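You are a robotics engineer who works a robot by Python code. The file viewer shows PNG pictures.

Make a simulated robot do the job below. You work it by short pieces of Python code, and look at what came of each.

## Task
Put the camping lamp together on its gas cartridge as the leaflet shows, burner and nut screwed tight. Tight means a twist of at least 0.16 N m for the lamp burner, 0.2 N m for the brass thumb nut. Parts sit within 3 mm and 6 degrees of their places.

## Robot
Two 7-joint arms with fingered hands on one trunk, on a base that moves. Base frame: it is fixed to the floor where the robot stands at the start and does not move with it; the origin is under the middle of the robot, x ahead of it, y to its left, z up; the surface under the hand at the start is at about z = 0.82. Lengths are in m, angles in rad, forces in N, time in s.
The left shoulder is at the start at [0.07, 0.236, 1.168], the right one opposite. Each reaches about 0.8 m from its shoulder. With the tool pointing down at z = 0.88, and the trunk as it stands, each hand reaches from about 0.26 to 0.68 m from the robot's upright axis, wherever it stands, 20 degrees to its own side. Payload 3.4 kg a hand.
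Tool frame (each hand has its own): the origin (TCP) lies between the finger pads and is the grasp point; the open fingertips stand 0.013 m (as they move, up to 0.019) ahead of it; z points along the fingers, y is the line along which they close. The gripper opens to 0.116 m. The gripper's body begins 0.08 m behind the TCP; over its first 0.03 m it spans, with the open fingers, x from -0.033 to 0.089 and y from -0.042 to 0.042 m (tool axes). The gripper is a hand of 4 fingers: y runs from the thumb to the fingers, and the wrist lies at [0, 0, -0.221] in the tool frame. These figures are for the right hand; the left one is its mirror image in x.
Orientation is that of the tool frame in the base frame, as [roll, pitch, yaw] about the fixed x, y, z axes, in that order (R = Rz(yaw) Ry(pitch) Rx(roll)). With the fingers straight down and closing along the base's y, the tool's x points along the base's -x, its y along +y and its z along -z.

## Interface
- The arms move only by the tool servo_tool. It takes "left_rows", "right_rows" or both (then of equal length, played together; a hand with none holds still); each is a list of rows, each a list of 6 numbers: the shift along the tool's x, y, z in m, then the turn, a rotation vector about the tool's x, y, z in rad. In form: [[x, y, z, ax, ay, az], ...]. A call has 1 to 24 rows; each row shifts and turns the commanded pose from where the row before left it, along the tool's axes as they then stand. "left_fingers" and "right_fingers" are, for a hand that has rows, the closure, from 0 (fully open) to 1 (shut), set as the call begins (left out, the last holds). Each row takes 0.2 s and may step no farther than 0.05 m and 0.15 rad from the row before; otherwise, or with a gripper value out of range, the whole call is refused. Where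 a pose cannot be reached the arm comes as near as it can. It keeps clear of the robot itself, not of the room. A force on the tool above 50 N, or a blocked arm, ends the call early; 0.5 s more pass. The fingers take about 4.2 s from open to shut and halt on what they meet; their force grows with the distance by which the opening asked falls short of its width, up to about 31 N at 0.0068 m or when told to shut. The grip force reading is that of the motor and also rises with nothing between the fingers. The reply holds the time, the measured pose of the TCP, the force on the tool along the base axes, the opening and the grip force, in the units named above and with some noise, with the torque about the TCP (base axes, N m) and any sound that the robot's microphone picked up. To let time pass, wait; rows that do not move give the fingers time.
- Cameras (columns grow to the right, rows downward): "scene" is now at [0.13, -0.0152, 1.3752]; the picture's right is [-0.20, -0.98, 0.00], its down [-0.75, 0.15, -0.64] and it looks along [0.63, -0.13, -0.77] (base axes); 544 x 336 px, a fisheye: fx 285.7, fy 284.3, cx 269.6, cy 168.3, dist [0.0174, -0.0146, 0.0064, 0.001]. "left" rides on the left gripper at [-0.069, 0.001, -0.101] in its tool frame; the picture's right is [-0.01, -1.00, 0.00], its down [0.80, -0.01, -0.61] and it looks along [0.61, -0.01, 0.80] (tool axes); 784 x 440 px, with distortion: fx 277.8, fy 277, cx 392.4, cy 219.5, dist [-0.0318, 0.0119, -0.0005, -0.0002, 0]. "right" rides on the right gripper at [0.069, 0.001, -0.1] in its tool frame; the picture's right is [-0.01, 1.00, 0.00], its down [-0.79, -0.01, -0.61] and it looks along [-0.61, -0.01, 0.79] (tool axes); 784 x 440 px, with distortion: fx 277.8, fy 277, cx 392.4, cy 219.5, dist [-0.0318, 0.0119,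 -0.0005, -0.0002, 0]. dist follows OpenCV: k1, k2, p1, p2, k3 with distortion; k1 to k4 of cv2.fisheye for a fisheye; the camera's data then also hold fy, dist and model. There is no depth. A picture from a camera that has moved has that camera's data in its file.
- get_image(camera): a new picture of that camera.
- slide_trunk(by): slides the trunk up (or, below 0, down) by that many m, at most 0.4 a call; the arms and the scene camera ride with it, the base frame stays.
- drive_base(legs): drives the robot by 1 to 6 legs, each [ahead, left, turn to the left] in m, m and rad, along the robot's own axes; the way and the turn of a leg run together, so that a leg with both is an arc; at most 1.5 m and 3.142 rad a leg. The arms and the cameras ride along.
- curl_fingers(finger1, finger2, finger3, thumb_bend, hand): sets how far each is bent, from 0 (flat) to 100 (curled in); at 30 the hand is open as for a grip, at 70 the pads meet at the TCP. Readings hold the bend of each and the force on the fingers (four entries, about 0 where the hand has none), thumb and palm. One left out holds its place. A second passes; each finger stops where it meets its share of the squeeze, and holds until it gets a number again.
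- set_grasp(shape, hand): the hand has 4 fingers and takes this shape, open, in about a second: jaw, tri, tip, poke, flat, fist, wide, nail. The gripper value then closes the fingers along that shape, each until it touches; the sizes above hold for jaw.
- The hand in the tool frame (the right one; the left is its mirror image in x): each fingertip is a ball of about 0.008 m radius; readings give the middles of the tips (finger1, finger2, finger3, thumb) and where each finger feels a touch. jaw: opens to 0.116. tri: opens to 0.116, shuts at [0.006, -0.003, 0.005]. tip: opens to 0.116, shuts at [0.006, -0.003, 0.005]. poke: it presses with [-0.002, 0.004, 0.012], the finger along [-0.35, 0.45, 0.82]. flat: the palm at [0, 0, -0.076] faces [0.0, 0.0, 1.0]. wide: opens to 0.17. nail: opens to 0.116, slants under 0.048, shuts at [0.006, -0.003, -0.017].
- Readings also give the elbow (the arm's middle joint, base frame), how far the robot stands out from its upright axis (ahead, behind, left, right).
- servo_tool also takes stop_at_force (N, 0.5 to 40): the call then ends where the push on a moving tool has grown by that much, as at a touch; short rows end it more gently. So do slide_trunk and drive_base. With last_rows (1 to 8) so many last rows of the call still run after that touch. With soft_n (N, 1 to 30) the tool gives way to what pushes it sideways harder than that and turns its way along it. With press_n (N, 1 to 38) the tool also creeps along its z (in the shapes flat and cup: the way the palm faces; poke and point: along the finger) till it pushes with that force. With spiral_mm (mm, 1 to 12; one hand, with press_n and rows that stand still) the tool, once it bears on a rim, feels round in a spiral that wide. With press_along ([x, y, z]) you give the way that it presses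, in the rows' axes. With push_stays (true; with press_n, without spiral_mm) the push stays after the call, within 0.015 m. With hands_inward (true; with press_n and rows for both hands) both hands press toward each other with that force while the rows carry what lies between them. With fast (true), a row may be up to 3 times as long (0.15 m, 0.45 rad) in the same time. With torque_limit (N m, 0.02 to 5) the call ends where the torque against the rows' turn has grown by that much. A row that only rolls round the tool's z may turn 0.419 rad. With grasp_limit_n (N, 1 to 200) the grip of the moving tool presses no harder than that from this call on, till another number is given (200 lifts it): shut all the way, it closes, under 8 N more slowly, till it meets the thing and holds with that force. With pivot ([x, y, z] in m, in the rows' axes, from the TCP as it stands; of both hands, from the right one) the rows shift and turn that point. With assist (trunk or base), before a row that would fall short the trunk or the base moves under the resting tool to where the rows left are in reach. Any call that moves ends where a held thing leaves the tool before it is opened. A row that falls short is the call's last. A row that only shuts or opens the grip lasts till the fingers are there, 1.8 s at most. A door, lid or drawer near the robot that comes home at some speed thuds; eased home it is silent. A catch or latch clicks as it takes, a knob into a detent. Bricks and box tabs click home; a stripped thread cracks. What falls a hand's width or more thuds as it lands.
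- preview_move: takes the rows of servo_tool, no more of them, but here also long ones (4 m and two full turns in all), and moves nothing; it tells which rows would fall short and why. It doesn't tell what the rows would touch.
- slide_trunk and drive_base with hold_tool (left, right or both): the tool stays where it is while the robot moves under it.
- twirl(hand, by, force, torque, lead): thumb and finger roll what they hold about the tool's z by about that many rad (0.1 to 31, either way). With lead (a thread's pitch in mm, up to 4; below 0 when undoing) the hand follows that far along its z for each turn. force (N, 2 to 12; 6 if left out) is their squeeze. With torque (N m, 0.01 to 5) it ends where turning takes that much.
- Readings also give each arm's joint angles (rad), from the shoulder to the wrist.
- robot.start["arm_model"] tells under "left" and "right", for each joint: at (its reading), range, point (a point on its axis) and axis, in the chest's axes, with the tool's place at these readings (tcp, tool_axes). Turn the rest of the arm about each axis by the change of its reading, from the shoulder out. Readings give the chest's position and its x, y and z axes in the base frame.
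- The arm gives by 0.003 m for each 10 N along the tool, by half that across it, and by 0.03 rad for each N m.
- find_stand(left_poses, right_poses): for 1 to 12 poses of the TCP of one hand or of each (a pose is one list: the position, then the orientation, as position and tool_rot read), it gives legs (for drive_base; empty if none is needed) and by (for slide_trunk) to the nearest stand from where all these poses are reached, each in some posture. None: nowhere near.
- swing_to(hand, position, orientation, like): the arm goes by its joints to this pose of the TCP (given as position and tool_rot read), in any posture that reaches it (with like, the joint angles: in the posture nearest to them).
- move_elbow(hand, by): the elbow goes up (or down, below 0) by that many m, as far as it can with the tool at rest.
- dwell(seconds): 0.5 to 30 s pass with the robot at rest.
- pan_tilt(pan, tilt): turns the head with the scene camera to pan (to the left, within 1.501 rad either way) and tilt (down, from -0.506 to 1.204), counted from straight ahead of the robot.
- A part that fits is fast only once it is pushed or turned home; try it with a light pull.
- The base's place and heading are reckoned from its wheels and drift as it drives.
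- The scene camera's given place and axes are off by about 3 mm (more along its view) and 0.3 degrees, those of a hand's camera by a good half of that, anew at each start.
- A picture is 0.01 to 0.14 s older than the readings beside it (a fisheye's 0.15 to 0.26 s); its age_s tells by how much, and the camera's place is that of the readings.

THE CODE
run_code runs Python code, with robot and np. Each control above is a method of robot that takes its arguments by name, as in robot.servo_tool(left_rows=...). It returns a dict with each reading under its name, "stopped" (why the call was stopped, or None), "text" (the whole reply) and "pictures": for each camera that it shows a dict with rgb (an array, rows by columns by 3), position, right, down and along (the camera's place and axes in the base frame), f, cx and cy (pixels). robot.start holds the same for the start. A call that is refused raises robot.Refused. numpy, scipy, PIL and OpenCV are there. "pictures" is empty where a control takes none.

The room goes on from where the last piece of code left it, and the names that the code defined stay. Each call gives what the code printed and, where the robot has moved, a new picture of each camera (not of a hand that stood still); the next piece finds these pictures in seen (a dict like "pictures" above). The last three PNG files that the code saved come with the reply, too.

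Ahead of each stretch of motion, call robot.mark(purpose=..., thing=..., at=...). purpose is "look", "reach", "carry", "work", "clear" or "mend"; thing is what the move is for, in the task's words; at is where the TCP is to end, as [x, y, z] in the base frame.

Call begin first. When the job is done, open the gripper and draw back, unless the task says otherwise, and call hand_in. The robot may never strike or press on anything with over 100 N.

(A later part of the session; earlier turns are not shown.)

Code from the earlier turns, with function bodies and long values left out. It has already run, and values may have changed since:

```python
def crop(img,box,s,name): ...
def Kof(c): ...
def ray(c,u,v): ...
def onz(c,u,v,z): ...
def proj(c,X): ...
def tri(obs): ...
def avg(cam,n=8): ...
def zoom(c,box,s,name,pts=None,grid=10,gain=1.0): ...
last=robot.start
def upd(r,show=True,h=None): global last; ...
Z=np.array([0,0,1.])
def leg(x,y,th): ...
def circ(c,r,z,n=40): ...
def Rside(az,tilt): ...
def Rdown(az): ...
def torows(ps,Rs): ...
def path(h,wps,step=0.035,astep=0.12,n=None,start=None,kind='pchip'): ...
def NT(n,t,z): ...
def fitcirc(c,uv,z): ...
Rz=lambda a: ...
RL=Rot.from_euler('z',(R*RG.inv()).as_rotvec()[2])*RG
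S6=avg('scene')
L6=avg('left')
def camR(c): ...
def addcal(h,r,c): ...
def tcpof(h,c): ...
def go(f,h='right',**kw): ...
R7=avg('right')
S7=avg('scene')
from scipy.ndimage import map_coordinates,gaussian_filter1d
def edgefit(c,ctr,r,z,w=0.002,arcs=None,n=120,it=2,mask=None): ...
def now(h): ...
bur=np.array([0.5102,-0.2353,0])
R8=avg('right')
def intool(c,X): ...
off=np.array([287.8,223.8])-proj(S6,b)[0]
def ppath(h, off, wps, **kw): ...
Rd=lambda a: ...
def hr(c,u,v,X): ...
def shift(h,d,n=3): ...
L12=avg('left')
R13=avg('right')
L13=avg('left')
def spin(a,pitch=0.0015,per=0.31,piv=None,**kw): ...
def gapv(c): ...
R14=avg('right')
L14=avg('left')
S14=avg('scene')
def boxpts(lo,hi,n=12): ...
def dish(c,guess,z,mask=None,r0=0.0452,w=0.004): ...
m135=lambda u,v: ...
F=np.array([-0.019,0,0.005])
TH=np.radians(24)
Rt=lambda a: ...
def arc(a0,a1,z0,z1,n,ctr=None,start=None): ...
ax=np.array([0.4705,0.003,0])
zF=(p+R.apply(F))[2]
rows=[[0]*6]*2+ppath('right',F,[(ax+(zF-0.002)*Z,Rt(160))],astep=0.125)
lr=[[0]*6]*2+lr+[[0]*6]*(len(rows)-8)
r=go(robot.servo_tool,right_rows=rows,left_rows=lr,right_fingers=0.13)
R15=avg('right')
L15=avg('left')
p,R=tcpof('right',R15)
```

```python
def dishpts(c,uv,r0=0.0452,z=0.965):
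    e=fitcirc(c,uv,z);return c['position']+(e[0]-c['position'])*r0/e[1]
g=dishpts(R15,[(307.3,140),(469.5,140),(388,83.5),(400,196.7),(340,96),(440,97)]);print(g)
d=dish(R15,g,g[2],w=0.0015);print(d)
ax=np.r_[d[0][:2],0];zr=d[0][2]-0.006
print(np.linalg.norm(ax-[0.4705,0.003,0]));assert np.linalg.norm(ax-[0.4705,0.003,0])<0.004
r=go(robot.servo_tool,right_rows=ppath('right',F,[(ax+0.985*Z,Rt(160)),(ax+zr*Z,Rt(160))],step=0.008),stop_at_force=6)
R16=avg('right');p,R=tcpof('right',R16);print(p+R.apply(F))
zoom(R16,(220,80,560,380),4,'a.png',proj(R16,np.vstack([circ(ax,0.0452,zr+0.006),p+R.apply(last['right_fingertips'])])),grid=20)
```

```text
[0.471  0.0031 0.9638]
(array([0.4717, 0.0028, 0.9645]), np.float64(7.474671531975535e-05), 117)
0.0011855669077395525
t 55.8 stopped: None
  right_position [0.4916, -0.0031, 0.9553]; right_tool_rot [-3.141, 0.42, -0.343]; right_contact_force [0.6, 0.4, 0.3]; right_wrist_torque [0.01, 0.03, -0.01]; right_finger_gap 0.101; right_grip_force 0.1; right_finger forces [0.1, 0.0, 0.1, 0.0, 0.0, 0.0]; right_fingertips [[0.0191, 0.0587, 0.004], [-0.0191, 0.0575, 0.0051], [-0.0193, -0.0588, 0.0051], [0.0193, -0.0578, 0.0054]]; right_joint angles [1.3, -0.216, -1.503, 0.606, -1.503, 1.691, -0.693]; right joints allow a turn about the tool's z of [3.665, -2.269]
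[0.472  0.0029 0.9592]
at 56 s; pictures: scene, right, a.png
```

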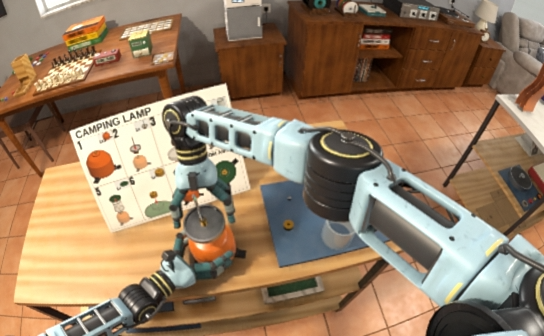

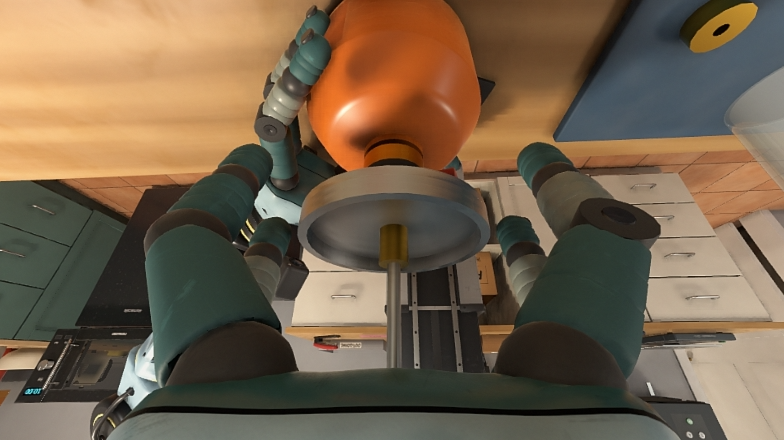

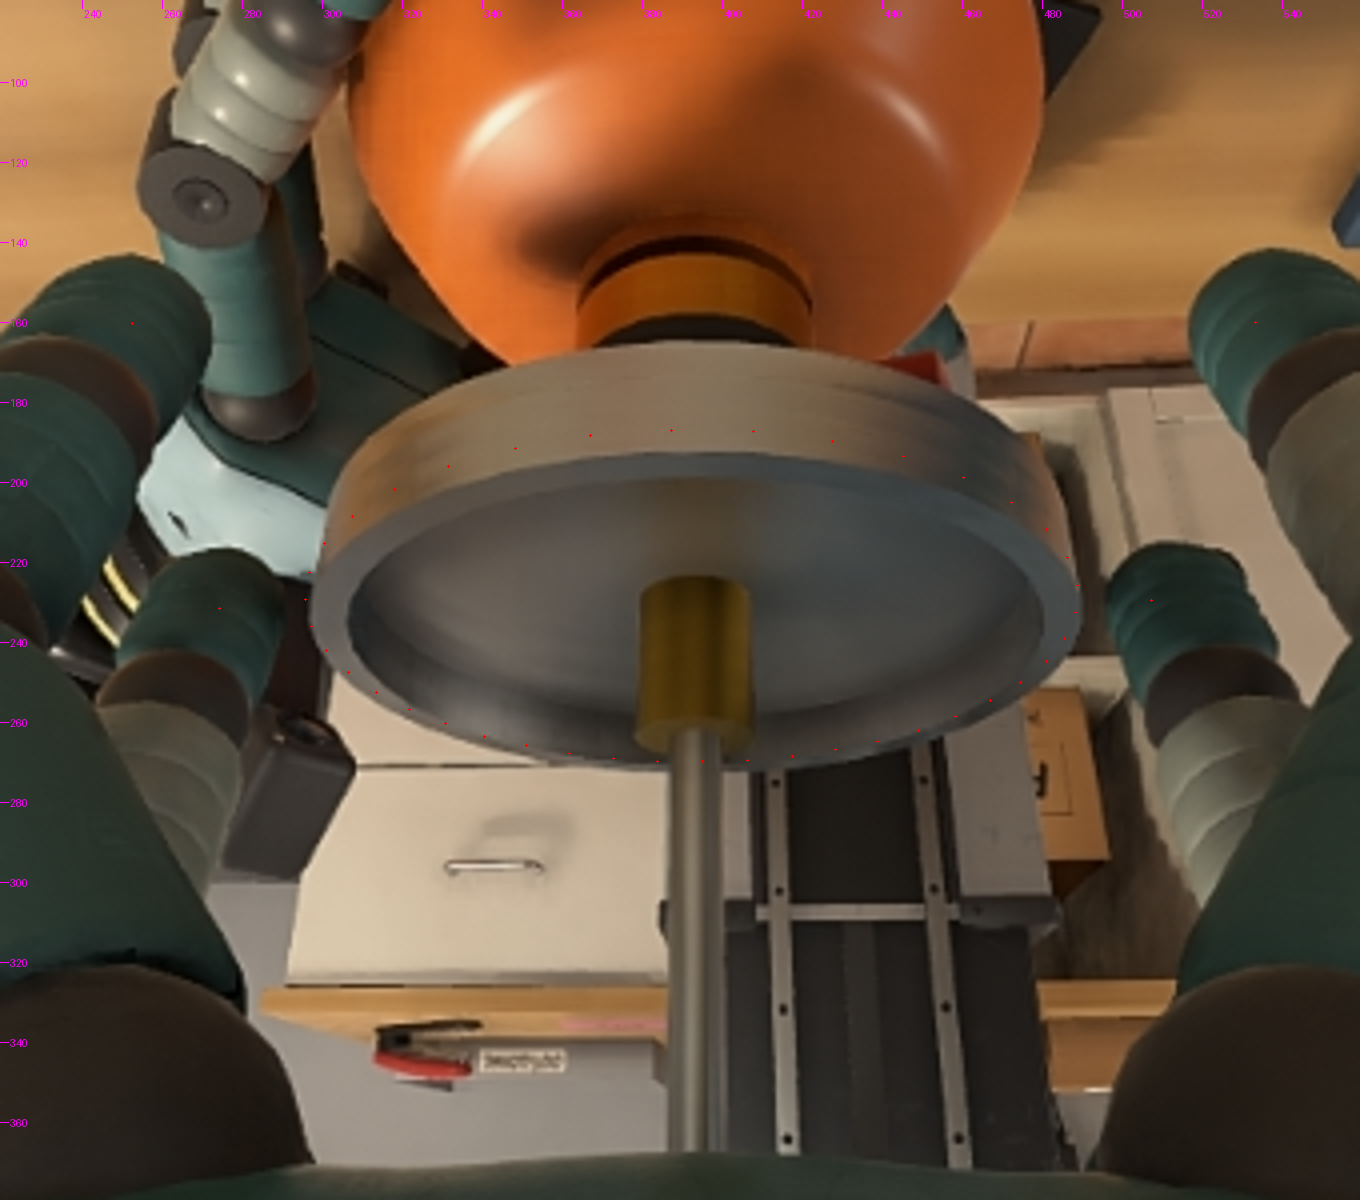

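```python
robot.mark(purpose='work',thing='lamp burner',at=[0.452,0.0,0.955])
g=dishpts(R16,[(297,232),(489.7,232),(393,192.3),(380,272),(330,203),(455,203)]);d=dish(R16,g,g[2],w=0.0015);print(d,intool(R16,d[0]-0.0065*Z))
r=go(robot.servo_tool,right_rows=[[0]*6],right_fingers=0.31,grasp_limit_n=20)
DN=np.array([np.sin(TH),0,np.cos(TH)])
def stroke(deg,n,pitch=0.0015,**kw):
    w=np.minimum(1,np.minimum(np.arange(n)+1,n-np.arange(n))/2.5);w=w/w.sum()*np.radians(deg)
    return go(robot.servo_tool,right_rows=[[float(x) for x in np.r_[DN*a*pitch/2/np.pi,DN*a]] for a in w],pivot=F.tolist(),**kw)
def gap(c):
    pr=c['rgb'][60:125,385:405].astype(float).mean(1);g=gaussian_filter1d(pr[:,0],0.8,order=1)
    top=c['rgb'][30:75,385:405,0].astype(float).mean(1);gt=gaussian_filter1d(top,0.8,order=1)
    def pk(g): i=g.argmax();return i+0.5*(g[i-1]-g[i+1])/(g[i-1]-2*g[i]+g[i+1])
    return round(pk(gt)+30,2),round(pk(-g)+60,2)
print(gap(L15))
```

```text
(array([0.4706, 0.0026, 0.9661]), np.float64(7.61690529280136e-05), 110) [-0.0203  0.0008  0.0051]
t 57.8 stopped: None
  right_position [0.4916, -0.0027, 0.9549]; right_tool_rot [3.141, 0.419, -0.344]; right_contact_force [0.1, 1.5, -1.3]; right_mean force [0.06, 0.35, -0.64]; right_wrist_torque [-0.05, -0.04, 0.02]; right_finger_gap 0.081; right_grip_force 0.0; right_finger forces [0.1, 3.0, 3.9, 0.0, 0.1, 0.0]; right_fingertips [[0.0191, 0.0484, 0.0042], [-0.0186, 0.051, 0.0031], [-0.0191, -0.0506, 0.0037], [0.0186, -0.0501, 0.0057]]; right_touch [None, [-0.019, 0.0448, 0.0051], [-0.0201, -0.0452, 0.0041], None]; right_joint angles [1.3, -0.216, -1.504, 0.607, -1.503, 1.691, -0.691]; right joints allow a turn about the tool's z of [3.665, -2.269]
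(np.float64(48.69), np.float64(91.83))
at 58 s; pictures: scene, right
```

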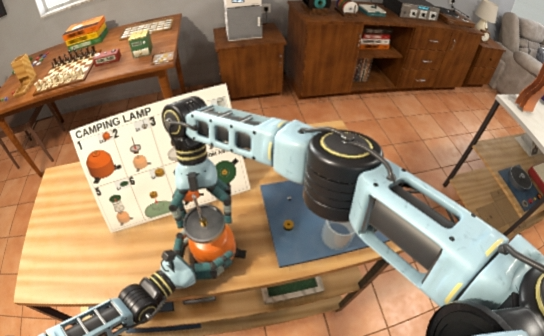

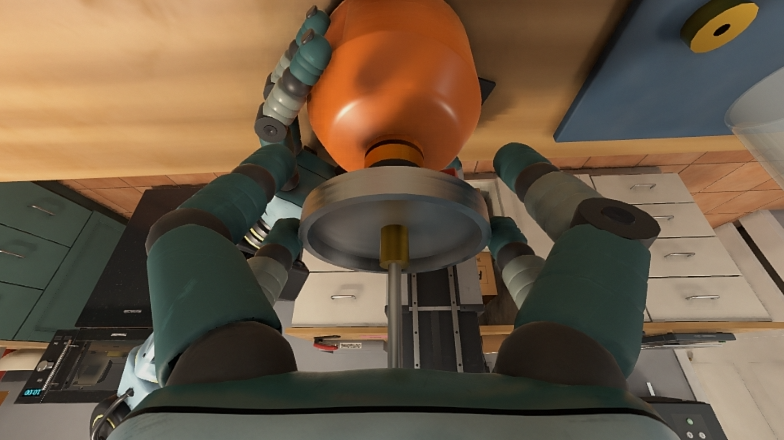

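```python
r=go(robot.servo_tool,right_rows=[[0]*6],right_fingers=0.39)
ff=r['right_finger forces'];assert min(ff[1:3])>5 and ff[0]<1 and ff[4]<1
r=stroke(150,24,torque_limit=0.3)
print(r['left_position'],r['left_contact_force'],r['left_wrist_torque'])
R17=avg('right');L17=avg('left');print(gap(L17))
zoom(L17,(300,0,500,130),7,'a.png')
```

```text
t 59.9 stopped: None
  right_position [0.4918, -0.0029, 0.955]; right_tool_rot [3.141, 0.419, -0.344]; right_contact_force [1.0, 1.1, -0.5]; right_mean force [0.94, 0.29, -1.49]; right_wrist_torque [-0.04, 0.0, -0.02]; right_finger_gap 0.0734; right_grip_force 0.3; right_finger forces [0.0, 11.5, 11.9, 0.1, 0.0, 0.0]; right_fingertips [[0.0189, 0.0438, 0.0031], [-0.0194, 0.0498, 0.0044], [-0.0186, -0.0495, 0.004], [0.0188, -0.044, 0.0037]]; right_touch [None, [-0.0197, 0.0453, 0.0048], [-0.0202, -0.044, 0.0044], None]; right_joint angles [1.3, -0.216, -1.504, 0.606, -1.503, 1.691, -0.691]; right joints allow a turn about the tool's z of [3.665, -2.269]
t 65.3 stopped: None
  right_position [0.4516, -0.0005, 0.9543]; right_tool_rot [3.134, 0.416, -2.966]; right_contact_force [-4.3, 0.7, -4.0]; right_wrist_torque [-0.06, 0.05, 0.07]; right_finger_gap 0.0734; right_grip_force 0.0; right_finger forces [0.0, 25.6, 24.2, 0.0, 0.1, 0.0]; right_fingertips [[0.0189, 0.0438, 0.0031], [-0.0194, 0.0498, 0.0044], [-0.0189, -0.0475, 0.0049], [0.0188, -0.044, 0.0037]]; right_touch [None, [-0.0189, 0.0454, 0.0055], [-0.0188, -0.0445, 0.0053], None]; right_joint angles [1.033, 0.318, -1.466, 1.913, -2.438, 1.461, 2.644]; right joints allow a turn about the tool's z of [0.698, -6.283]
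[0.4707, 0.0102, 0.8603] [1.9, 2.0, 3.4] [0.04, 0.17, 0.04]
(np.float64(50.38), np.float64(93.34))
at 65 s; pictures: scene, right, a.png
```

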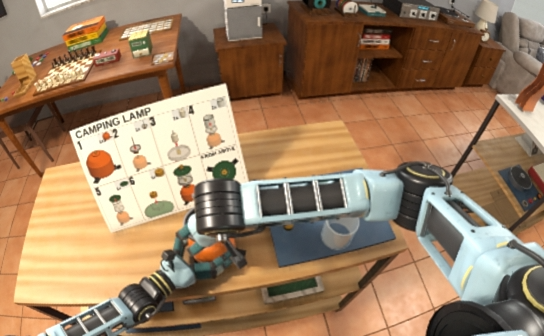

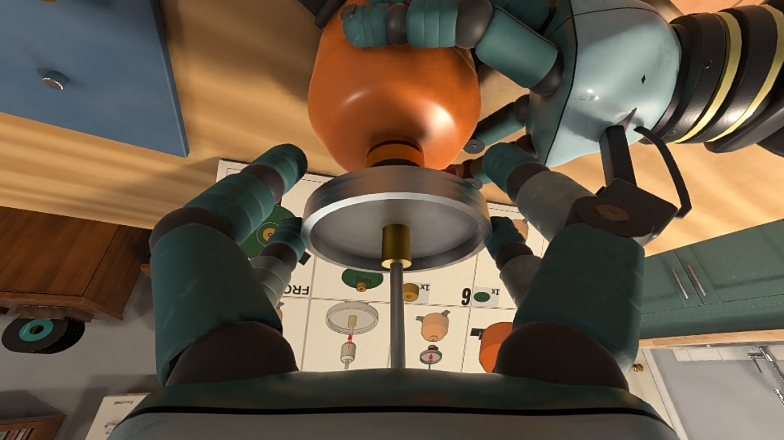

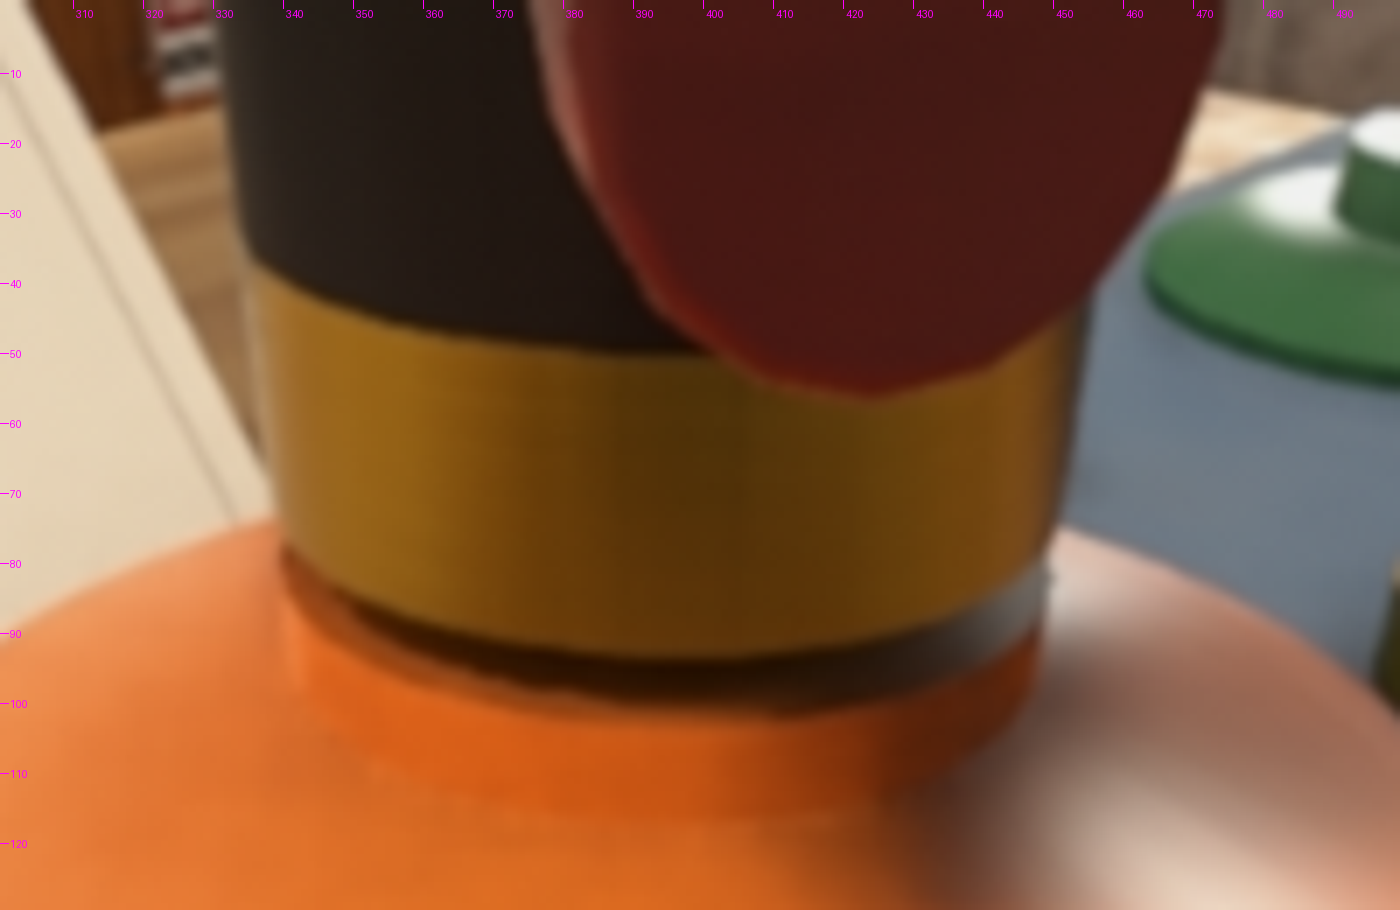

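```python
for nme,c in dict(L12=L12,L13=L13,L14=L14,L15=L15,L17=L17).items():
    print(nme,c['rgb'][86:122,380:396,0].astype(float).mean(1).round().astype(int))
    print('   g',c['rgb'][86:122,380:396,1].astype(float).mean(1).round().astype(int))
zoom(np.hstack([c['rgb'][60:130,330:400] for c in (L13,L15,L17)]),(0,0,210,70),8,'a.png')
zoom(np.hstack([c['rgb'][120:200,350:490] for c in (R16,R17)]),(0,0,280,80),6,'b.png')
```

```text
L12 [133 151 164 171 175 178 180 181 182 182 183 184 186 188 191 193 195 197
 201 207 210 211 211 211 210 209 208 206 205 206 208 213 220 225 226 227]
   g [ 62  72  79  81  83  85  85  86  86  86  87  87  88  89  91  92  93  91
  90  90  91  91  91  90  90  90  89  88  87  87  89  95 104 110 112 113]
L13 [ 95  96  96  97  98  95  83  58  40  37  39  43  52  70  96 124 145 160
 179 196 202 203 202 202 202 201 201 201 201 201 201 201 202 204 205 206]
   g [55 55 55 55 55 55 47 29 16 15 17 18 21 30 43 58 67 72 80 87 88 87 86 86
 86 85 85 85 85 85 86 88 91 94 97 98]
L14 [ 99  99  99  95  81  57  41  39  41  46  54  71  98 124 142 156 175 194
 203 207 208 208 207 206 206 205 206 206 206 207 209 210 209 208 209 211]
   g [ 58  58  58  56  47  30  18  17  19  20  22  30  45  59  66  69  78  86
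  89  89  90  89  89  88  88  87  88  88  88  90  94  98  98  98  99 100]
L15 [ 98  99 100 100  97  83  57  40  39  41  45  54  73 100 126 146 162 179
 193 200 204 206 207 207 207 207 206 205 203 202 203 206 207 208 210 212]
   g [ 58  58  58  59  57  48  29  17  17  18  20  22  31  46  60  68  73  80
  85  87  88  88  89  89  89  89  88  87  85  85  88  93  96  97  99 100]
L17 [ 97  97  98  99 100  99  91  70  48  41  43  48  60  82 108 134 157 179
 197 203 204 204 203 202 202 201 202 202 202 203 204 206 206 206 207 209]
   g [55 55 56 56 56 56 52 37 21 17 18 20 26 36 50 61 71 80 87 88 88 87 86 86
 85 85 85 85 86 87 89 92 94 96 97 98]
at 65 s; pictures: a.png, b.png
```

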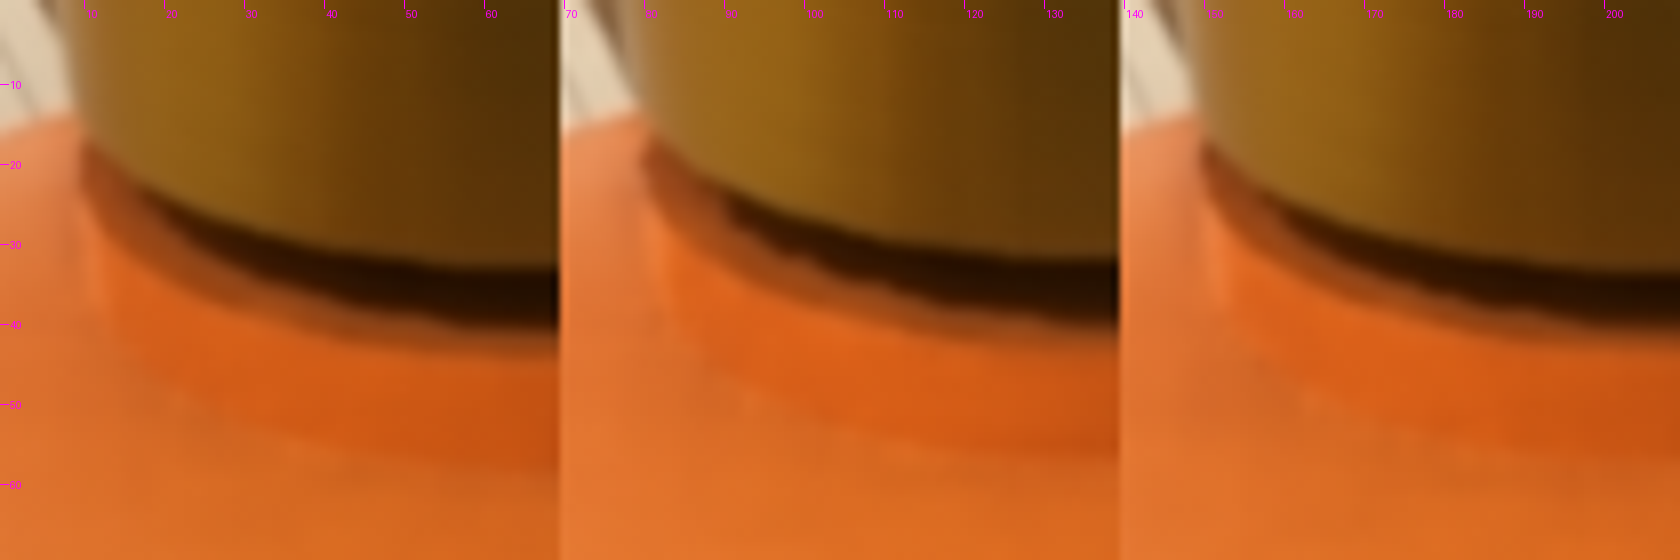

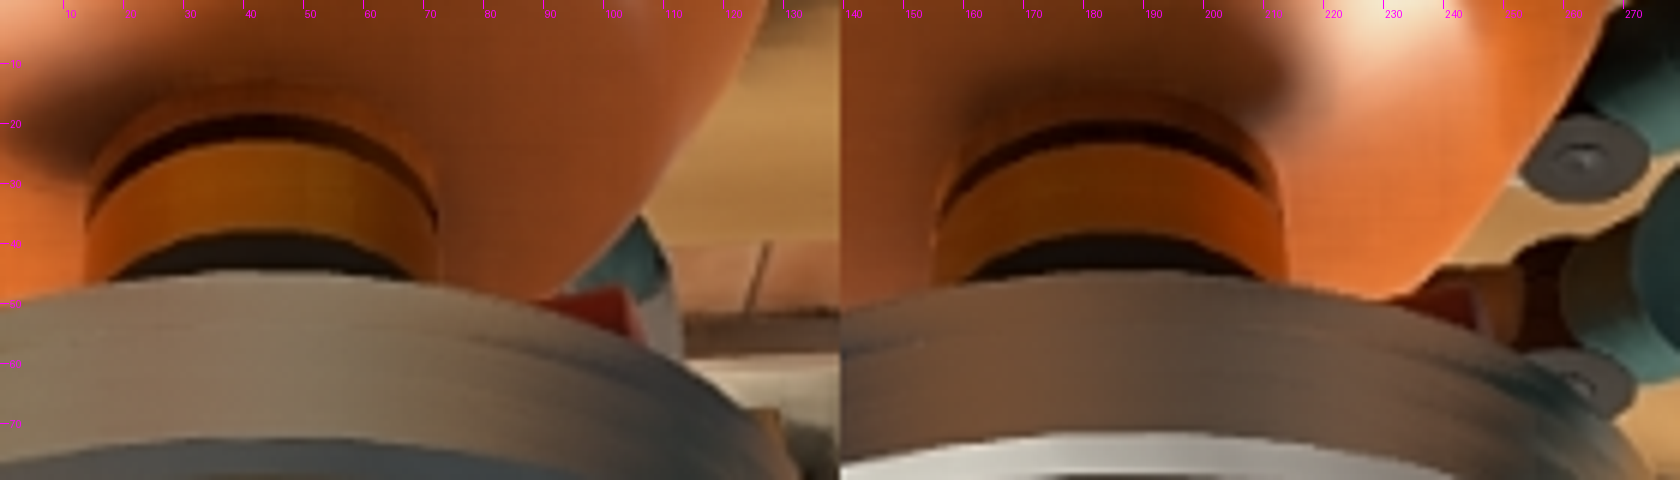

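```python
def gap2(c):
    pr=c['rgb'][80:112,380:396].astype(float).mean(1)
    return pr[:,0].round().astype(int)[8:]
zr=0.9585;ax=np.array([0.4712,0.0027,0])
def regrip(a_from,a_to=160,lim=12):
    global zr
    r=go(robot.servo_tool,right_rows=[[0]*6],right_fingers=0.14)
    p,R=now('right');n=int(abs(a_to-a_from)/8)+3
    w=np.minimum(1,np.minimum(np.arange(n)+1,n-np.arange(n))/2.5);s=np.r_[0,np.cumsum(w)]/w.sum()
    f0=p+R.apply(F);f1=ax+zr*Z
    Rs=[R]+[Rt(a_from+(a_to-a_from)*t) for t in s[1:]];ps=[f0+(f1-f0)*t-Q.apply(F) for t,Q in zip(s,Rs)]
    r=go(robot.servo_tool,right_rows=torows(ps,Rs));assert not r['stopped']
    c=avg('right',4);g=dishpts(c,[(297,232),(489.7,232),(393,192.3),(380,272),(330,203),(455,203)]);d=dish(c,g,g[2],w=0.003,mask=lambda u,v:v>225)
    print('dish in tool',intool(c,d[0]-0.0065*Z),d[1:])
    regrip.c=c
    r=go(robot.servo_tool,right_rows=[[0]*6],right_fingers=0.39,grasp_limit_n=lim)
    ff=r['right_finger forces'];assert min(ff[1:3])>2 and ff[0]<1 and ff[4]<1
for k in range(3):
    regrip(10)
    r=stroke(150,24,pitch=0.0012,torque_limit=0.25);zr-=0.0004
    Lk=avg('left');print(k,gap2(Lk),r['left_position'],r['left_wrist_torque'])
    if r['stopped']: break
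zoom(Lk,(300,0,500,130),7,'a.png');zoom(regrip.c,(220,80,560,380),3,'b.png',grid=20)
```

```text
0.35, 2.24]; right_wrist_torque [0.05, -0.09, 0.06]; right_finger_gap 0.0988; right_grip_force 0.0; right_finger forces [0.0, 11.0, 9.9, 0.1, 0.1, 0.0]; right_fingertips [[0.0192, 0.0578, 0.0045], [-0.019, 0.0499, 0.0066], [-0.0188, -0.0504, 0.0064], [0.0186, -0.0565, 0.0037]]; right_touch [None, [-0.0189, 0.0451, 0.0074], [-0.0208, -0.0443, 0.0074], None]; right_joint angles [1.033, 0.319, -1.463, 1.92, -2.44, 1.466, 2.646]; right joints allow a turn about the tool's z of [0.698, -6.283]
t 72.3 stopped: None
  right_position [0.493, -0.0017, 0.9529]; right_tool_rot [3.137, 0.417, -0.355]; right_contact_force [0.9, 0.8, -0.3]; right_wrist_torque [0.03, 0.04, -0.01]; right_finger_gap 0.0982; right_grip_force 0.0; right_finger forces [0.0, 0.0, 0.0, 0.0, 0.0, 0.1]; right_fingertips [[0.0192, 0.0578, 0.0045], [-0.0188, 0.0579, 0.0044], [-0.0187, -0.0585, 0.0052], [0.0192, -0.0574, 0.0035]]; right_joint angles [1.302, -0.232, -1.515, 0.579, -1.497, 1.686, -0.693]; right joints allow a turn about the tool's z of [3.665, -2.269]
dish in tool [-0.0172  0.0005  0.003 ] (np.float64(0.0003897939352056623), 38)
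t 74.4 stopped: None
  right_position [0.4911, -0.0042, 0.9521]; right_tool_rot [3.132, 0.416, -0.352]; right_contact_force [-0.3, 0.3, -0.6]; right_mean force [-0.57, -0.12, -0.41]; right_wrist_torque [-0.05, 0.01, 0.02]; right_finger_gap 0.0737; right_grip_force 0.0; right_finger forces [0.0, 8.8, 8.5, 0.0, 0.0, 0.0]; right_fingertips [[0.0191, 0.044, 0.0046], [-0.0188, 0.0492, 0.003], [-0.0185, -0.0498, 0.0038], [0.0199, -0.0433, 0.0048]]; right_touch [None, [-0.0181, 0.0452, 0.0045], [-0.0181, -0.0439, 0.0052], None]; right_joint angles [1.302, -0.232, -1.517, 0.579, -1.497, 1.688, -0.693]; right joints allow a turn about the tool's z of [3.665, -2.269]
t 79.8 stopped: None
  right_position [0.4523, 0.0006, 0.9542]; right_tool_rot [3.136, 0.423, -2.974]; right_contact_force [-4.9, -1.3, -0.5]; right_wrist_torque [0.01, -0.02, 0.05]; right_finger_gap 0.0737; right_grip_force 0.1; right_finger forces [0.0, 24.4, 24.4, 0.0, 0.0, 0.0]; right_fingertips [[0.0191, 0.044, 0.0046], [-0.0188, 0.0492, 0.003], [-0.0188, -0.0482, 0.004], [0.0199, -0.0433, 0.0048]]; right_touch [None, [-0.0192, 0.0453, 0.0048], [-0.0176, -0.0436, 0.0053], None]; right_joint angles [1.056, 0.314, -1.496, 1.902, -2.438, 1.443, 2.672]; right joints allow a turn about the tool's z of [0.698, -6.283]
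0 [101 102 103 104 104 100  86  63  49  47  52  65  89 120 149 169 185 194
 199 202 204 205 206 206] [0.4708, 0.0103, 0.8604] [0.01, 0.19, -0.03]
t 81.9 stopped: None
  right_position [0.4513, -0.0008, 0.9554]; right_tool_rot [3.132, 0.426, -2.977]; right_contact_force [-3.0, -0.1, 3.5]; right_mean force [-2.01, -0.42, 2.6]; right_wrist_torque [0.03, -0.06, -0.03]; right_finger_gap 0.1003; right_grip_force 0.0; right_finger forces [0.1, 10.4, 9.9, 0.0, 0.0, 0.1]; right_fingertips [[0.019, 0.0571, 0.0046], [-0.019, 0.0499, 0.0071], [-0.0186, -0.0505, 0.0075], [0.0189, -0.0582, 0.0044]]; right_touch [None, [-0.0186, 0.0449, 0.007], [-0.0178, -0.044, 0.0045], None]; right_joint angles [1.052, 0.319, -1.491, 1.915, -2.44, 1.447, 2.676]; right joints allow a turn about the tool's z of [0.698, -6.283]
t 86.9 stopped: None
  right_position [0.493, -0.0018, 0.9526]; right_tool_rot [3.123, 0.42, -0.357]; right_contact_force [-0.4, 0.4, 0.0]; right_wrist_torque [-0.02, -0.03, 0.0]; right_finger_gap 0.0998; right_grip_force 0.1; right_finger forces [0.1, 0.0, 0.0, 0.1, 0.0, 0.0]; right_fingertips [[0.0183, 0.0579, 0.0051], [-0.0188, 0.0577, 0.0042], [-0.0192, -0.0577, 0.005], [0.0189, -0.0582, 0.0044]]; right_joint angles [1.306, -0.262, -1.532, 0.532, -1.487, 1.691, -0.712]; right joints allow a turn about the tool's z of [3.665, -2.269]
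dish in tool [-0.0249  0.0007  0.0079] (np.float64(0.00016128773094499851), 63)
t 88.5 stopped: None
  right_position [0.4927, -0.0019, 0.9521]; right_tool_rot [3.122, 0.422, -0.353]; right_contact_force [-2.6, -1.5, -1.7]; right_mean force [-1.52, -1.18, -0.36]; right_wrist_torque [-0.01, -0.06, 0.04]; right_finger_gap 0.0736; right_grip_force 0.0; right_finger forces [0.1, 7.6, 5.4, 0.0, 0.0, 0.0]; right_fingertips [[0.0194, 0.044, 0.0043], [-0.0192, 0.0524, 0.0049], [-0.0187, -0.0486, 0.0039], [0.0192, -0.0426, 0.0057]]; right_touch [None, [-0.0177, 0.0462, 0.0022], [-0.0185, -0.0436, 0.004], None]; right_joint angles [1.306, -0.269, -1.534, 0.522, -1.489, 1.693, -0.719]; right joints allow a turn about the tool's z of [3.665, -2.269]
t 94.0 stopped: None
  right_position [0.4531, -0.0004, 0.9538]; right_tool_rot [-3.132, 0.41, -2.961]; right_contact_force [-3.4, -2.5, 1.0]; right_wrist_torque [0.13, -0.02, 0.01]; right_finger_gap 0.0736; right_grip_force 0.0; right_finger forces [0.0, 23.8, 24.7, 0.0, 0.1, 0.0]; right_fingertips [[0.0189, 0.0432, 0.0033], [-0.0192, 0.0489, 0.004], [-0.0187, -0.0486, 0.0039], [0.0192, -0.0426, 0.0057]]; right_touch [None, [-0.0178, 0.0443, 0.0046], [-0.0183, -0.045, 0.0051], None]; right_joint angles [1.089, 0.302, -1.517, 1.888, -2.407, 1.442, 2.674]; right joints allow a turn about the tool's z of [0.698, -6.283]
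1 [ 98  99 100 101 102 102 100  90  68  52  51  57  72  99 129 154 174 186
 192 195 196 197 197 197] [0.4709, 0.0103, 0.8604] [0.02, 0.18, -0.01]
t 95.7 stopped: None
  right_position [0.4527, 0.0005, 0.9556]; right_tool_rot [-3.135, 0.413, -2.961]; right_contact_force [-2.5, -1.6, 5.3]; right_mean force [-2.51, -0.9, 4.31]; right_wrist_torque [0.05, -0.08, -0.03]; right_finger_gap 0.1002; right_grip_force 0.1; right_finger forces [0.1, 10.0, 10.8, 0.1, 0.0, 0.1]; right_fingertips [[0.0188, 0.0578, 0.0048], [-0.0197, 0.0506, 0.0072], [-0.0194, -0.0498, 0.0073], [0.0196, -0.0573, 0.0051]]; right_touch [None, [-0.0184, 0.0437, 0.0049], [-0.0179, -0.0457, 0.0085], None]; right_joint angles [1.087, 0.305, -1.515, 1.897, -2.409, 1.443, 2.676]; right joints allow a turn about the tool's z of [0.698, -6.283]
t 100.5 stopped: None
  right_position [0.4927, -0.0013, 0.9535]; right_tool_rot [3.135, 0.417, -0.356]; right_contact_force [-0.2, 0.2, 0.1]; right_wrist_torque [-0.01, 0.01, -0.03]; right_finger_gap 0.1; right_grip_force 0.1; right_finger forces [0.1, 0.0, 0.0, 0.0, 0.0, 0.0]; right_fingertips [[0.0188, 0.0578, 0.0048], [-0.0191, 0.0565, 0.0051], [-0.0194, -0.0579, 0.0047], [0.0196, -0.0573, 0.0051]]; right_joint angles [1.309, -0.241, -1.545, 0.565, -1.468, 1.676, -0.7]; right joints allow a turn about the tool's z of [3.665, -2.269]
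dish in tool [-0.025   0.0006  0.008 ] (np.float64(0.00017214233126150794), 58)
t 102.2 stopped: None
  right_position [0.4924, -0.0022, 0.9512]; right_tool_rot [3.134, 0.413, -0.356]; right_contact_force [-2.1, -1.6, -2.6]; right_mean force [-0.76, -0.89, -0.59]; right_wrist_torque [0.0, -0.12, 0.01]; right_finger_gap 0.0736; right_grip_force 0.0; right_finger forces [0.0, 7.5, 5.1, 0.0, 0.0, 0.1]; right_fingertips [[0.019, 0.0457, 0.0033], [-0.0184, 0.0516, 0.0036], [-0.0186, -0.0489, 0.0036], [0.0185, -0.0435, 0.005]]; right_touch [None, [-0.0179, 0.046, 0.001], [-0.0178, -0.0432, 0.0041], None]; right_joint angles [1.307, -0.229, -1.546, 0.59, -1.47, 1.67, -0.686]; right joints allow a turn about the tool's z of [3.665, -2.269]
t 107.6 stopped: None
  right_position [0.4536, 0.0002, 0.9519]; right_tool_rot [-3.136, 0.416, -2.969]; right_contact_force [-1.6, -1.5, 0.5]; right_wrist_torque [-0.01, -0.06, 0.02]; right_finger_gap 0.0738; right_grip_force 0.1; right_finger forces [0.1, 23.4, 25.3, 0.0, 0.0, 0.0]; right_fingertips [[0.019, 0.0439, 0.0045], [-0.0195, 0.0485, 0.0041], [-0.0186, -0.0489, 0.0036], [0.0185, -0.0435, 0.005]]; right_touch [None, [-0.0177, 0.044, 0.0043], [-0.0187, -0.0448, 0.0056], None]; right_joint angles [1.108, 0.304, -1.541, 1.89, -2.403, 1.422, 2.7]; right joints allow a turn about the tool's z of [0.698, -6.283]
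2 [ 98  98  99  99 100 101 102 101  93  75  60  58  65  85 115 144 166 178
 182 185 186 187 187 187] [0.4709, 0.0104, 0.8604] [0.01, 0.18, 0.01]
at 108 s; pictures: scene, a.png, b.png
```

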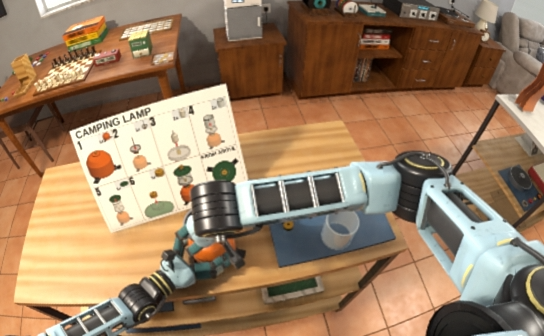

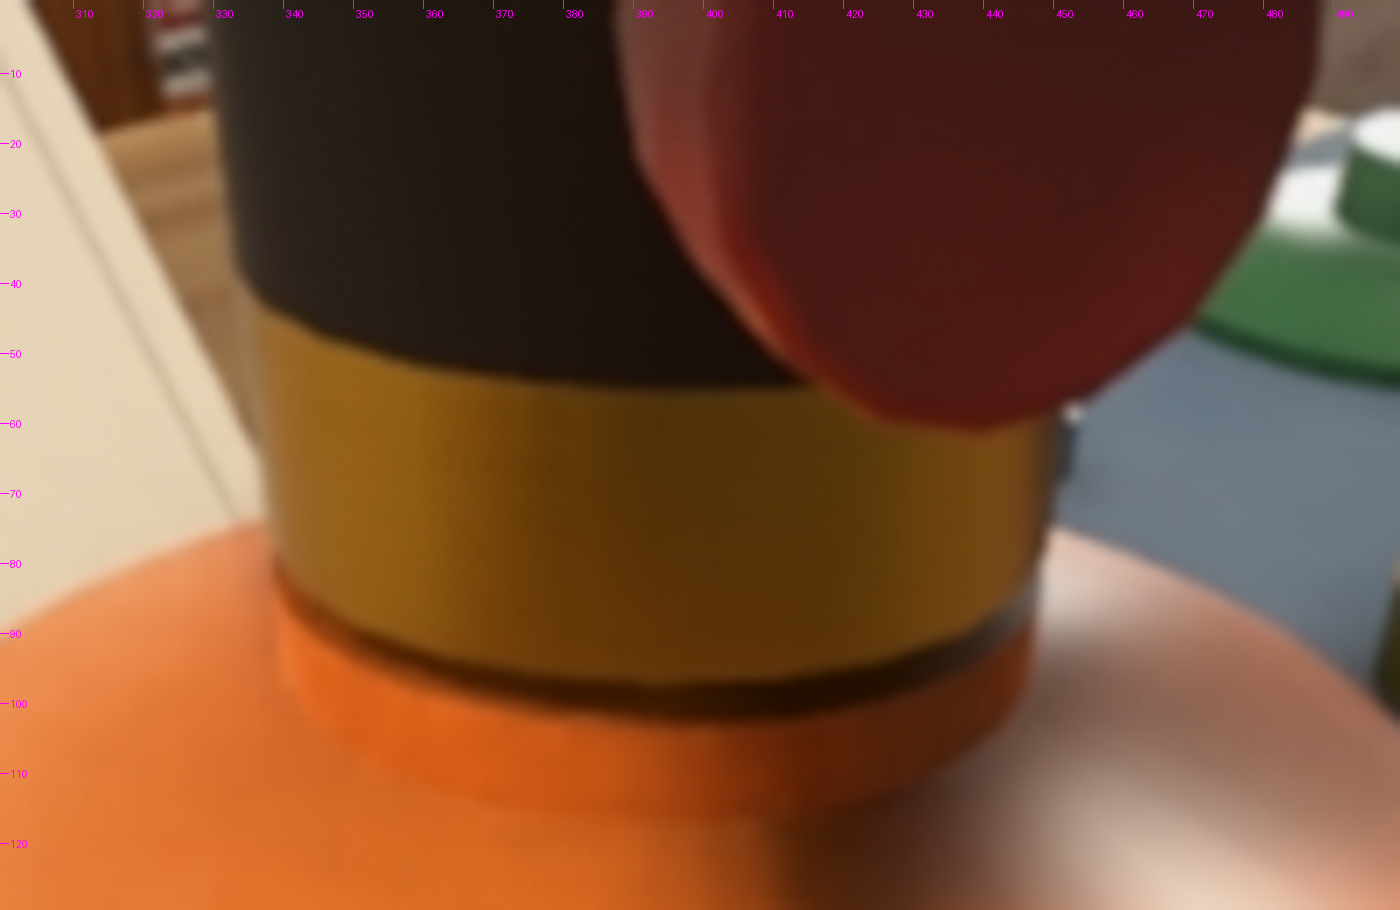

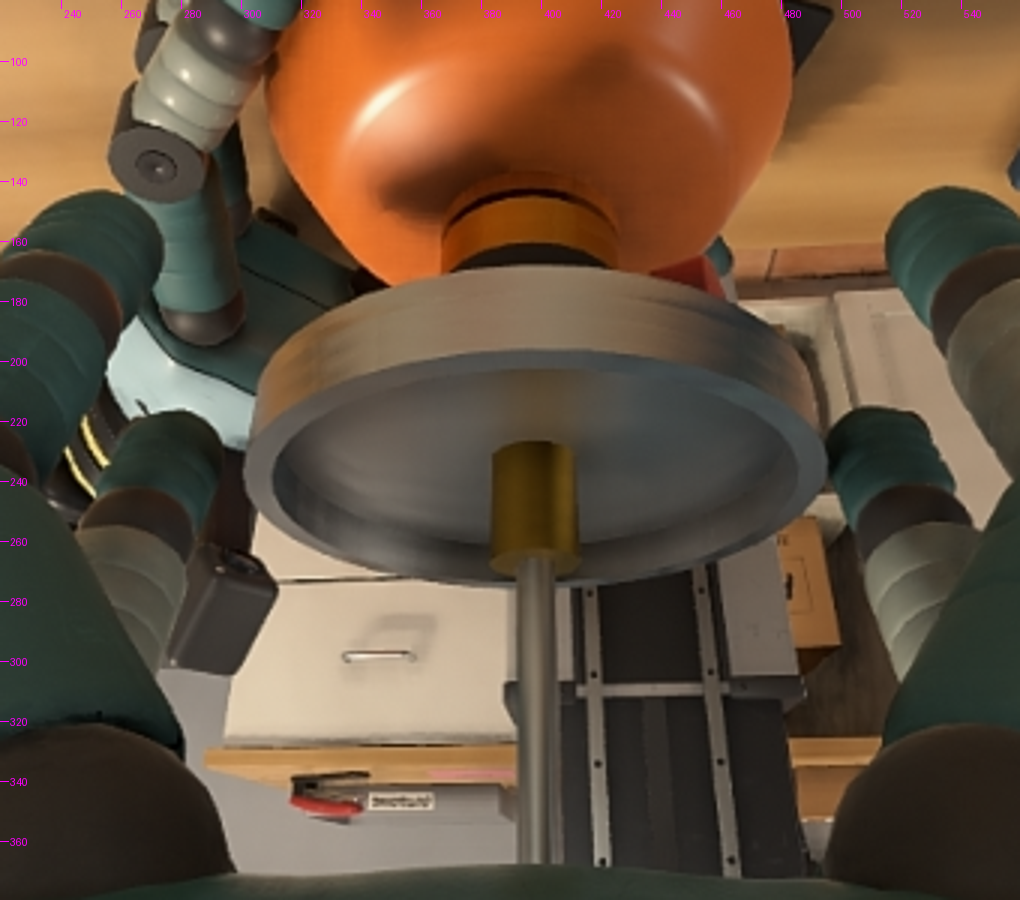

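```python
import io,contextlib
def q(f,h='right',**kw):
    with contextlib.redirect_stdout(io.StringIO()): r=go(f,h,**kw)
    ex={k:v for k,v in r.items() if k not in robot.start and not k.startswith(('left','right','stopped'))}
    print('t',r['time_s'],r['stopped'],'| p',r[h+'_position'],'F',r.get(h+'_mean force',r[h+'_contact_force']),'T',r[h+'_wrist_torque'],'gap',r[h+'_finger_gap'],'ff',r[h+'_finger forces'],ex or '')
    return r
def ease(n): w=np.minimum(1,np.minimum(np.arange(n)+1,n-np.arange(n))/2.5);return w/w.sum()
def release(cl):
    r=q(robot.servo_tool,right_rows=[[0]*6]*4,right_fingers=cl)
    for i in range(5):
        if max(r['right_finger forces'])<1.0: break
        r=q(robot.dwell,seconds=0.5)
    assert max(r['right_finger forces'])<1.0
def regrip(deg,corr=(0,0,0),cl=0.39,lim=12):
    release(0.12)
    r=q(robot.servo_tool,right_rows=[[float(x) for x in np.r_[np.array(corr)*(i>=int(deg/8)+1)/2,-DN*np.radians(deg)*a]] for i,a in enumerate(ease(int(deg/8)+3))],pivot=F.tolist());assert not r['stopped']
    regrip.c=avg('right',4)
    r=q(robot.servo_tool,right_rows=[[0]*6],right_fingers=cl,grasp_limit_n=lim)
    ff=r['right_finger forces'];assert min(ff[1:3])>2 and ff[0]<1 and ff[4]<1
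regrip(150,np.array([0,0.002,0])-0.0015*DN)
r=stroke(150,24,pitch=0.001,torque_limit=0.25)
Lk=avg('left');print(gap2(Lk),r['left_position'],r['left_wrist_torque'])
zoom(Lk,(300,0,500,130),7,'a.png');zoom(regrip.c,(220,80,560,380),3,'b.png',grid=20)
```

```text
t 109.5 None | p [0.4528, 0.0012, 0.9525] F [-2.88, -2.06, 4.59] T [0.0, -0.1, -0.04] gap 0.0996 ff [0.0, 2.7, 5.2, 0.1, 0.0, 0.1] 
t 110.0 None | p [0.4531, 0.0016, 0.9522] F [-0.83, -2.33, 2.28] T [-0.02, -0.05, -0.07] gap 0.1006 ff [0.0, 0.0, 1.7, 0.0, 0.0, 0.0] 
t 110.5 None | p [0.4542, 0.002, 0.9521] F [-0.15, -0.82, -0.02] T [-0.04, 0.01, -0.01] gap 0.1013 ff [0.1, 0.0, 0.1, 0.0, 0.0, 0.1] 
t 115.3 None | p [0.4924, -0.0059, 0.9537] F [-1.1, 0.0, -0.3] T [-0.04, 0.01, 0.0] gap 0.1019 ff [0.0, 0.0, 0.0, 0.0, 0.1, 0.0] 
t 117.0 None | p [0.4919, -0.0041, 0.9524] F [-0.07, 0.54, -0.03] T [-0.02, 0.01, -0.04] gap 0.0746 ff [0.0, 5.4, 6.8, 0.1, 0.0, 0.1] 
t 122.6 stopped: None
  right_position [0.453, -0.0008, 0.9538]; right_tool_rot [-3.14, 0.417, -2.977]; right_contact_force [-2.0, -2.6, -1.0]; right_wrist_torque [0.14, 0.03, -0.01]; right_finger_gap 0.0741; right_grip_force 0.0; right_finger forces [0.1, 23.8, 25.2, 0.0, 0.0, 0.1]; right_fingertips [[0.0191, 0.0439, 0.0047], [-0.0189, 0.0491, 0.0037], [-0.0194, -0.0484, 0.0041], [0.0195, -0.0428, 0.005]]; right_touch [None, [-0.0176, 0.0452, 0.0049], [-0.0186, -0.0437, 0.0048], None]; right_joint angles [1.148, 0.309, -1.574, 1.899, -2.377, 1.403, 2.733]; right joints allow a turn about the tool's z of [0.698, -6.283]
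[101 102 102 102 102 103 105 106 108 107  98  83  75  82 103 135 166 184
 191 194 196 196 197 197] [0.4706, 0.01, 0.8604] [0.0, 0.17, -0.03]
at 123 s; pictures: scene, a.png, b.png
```

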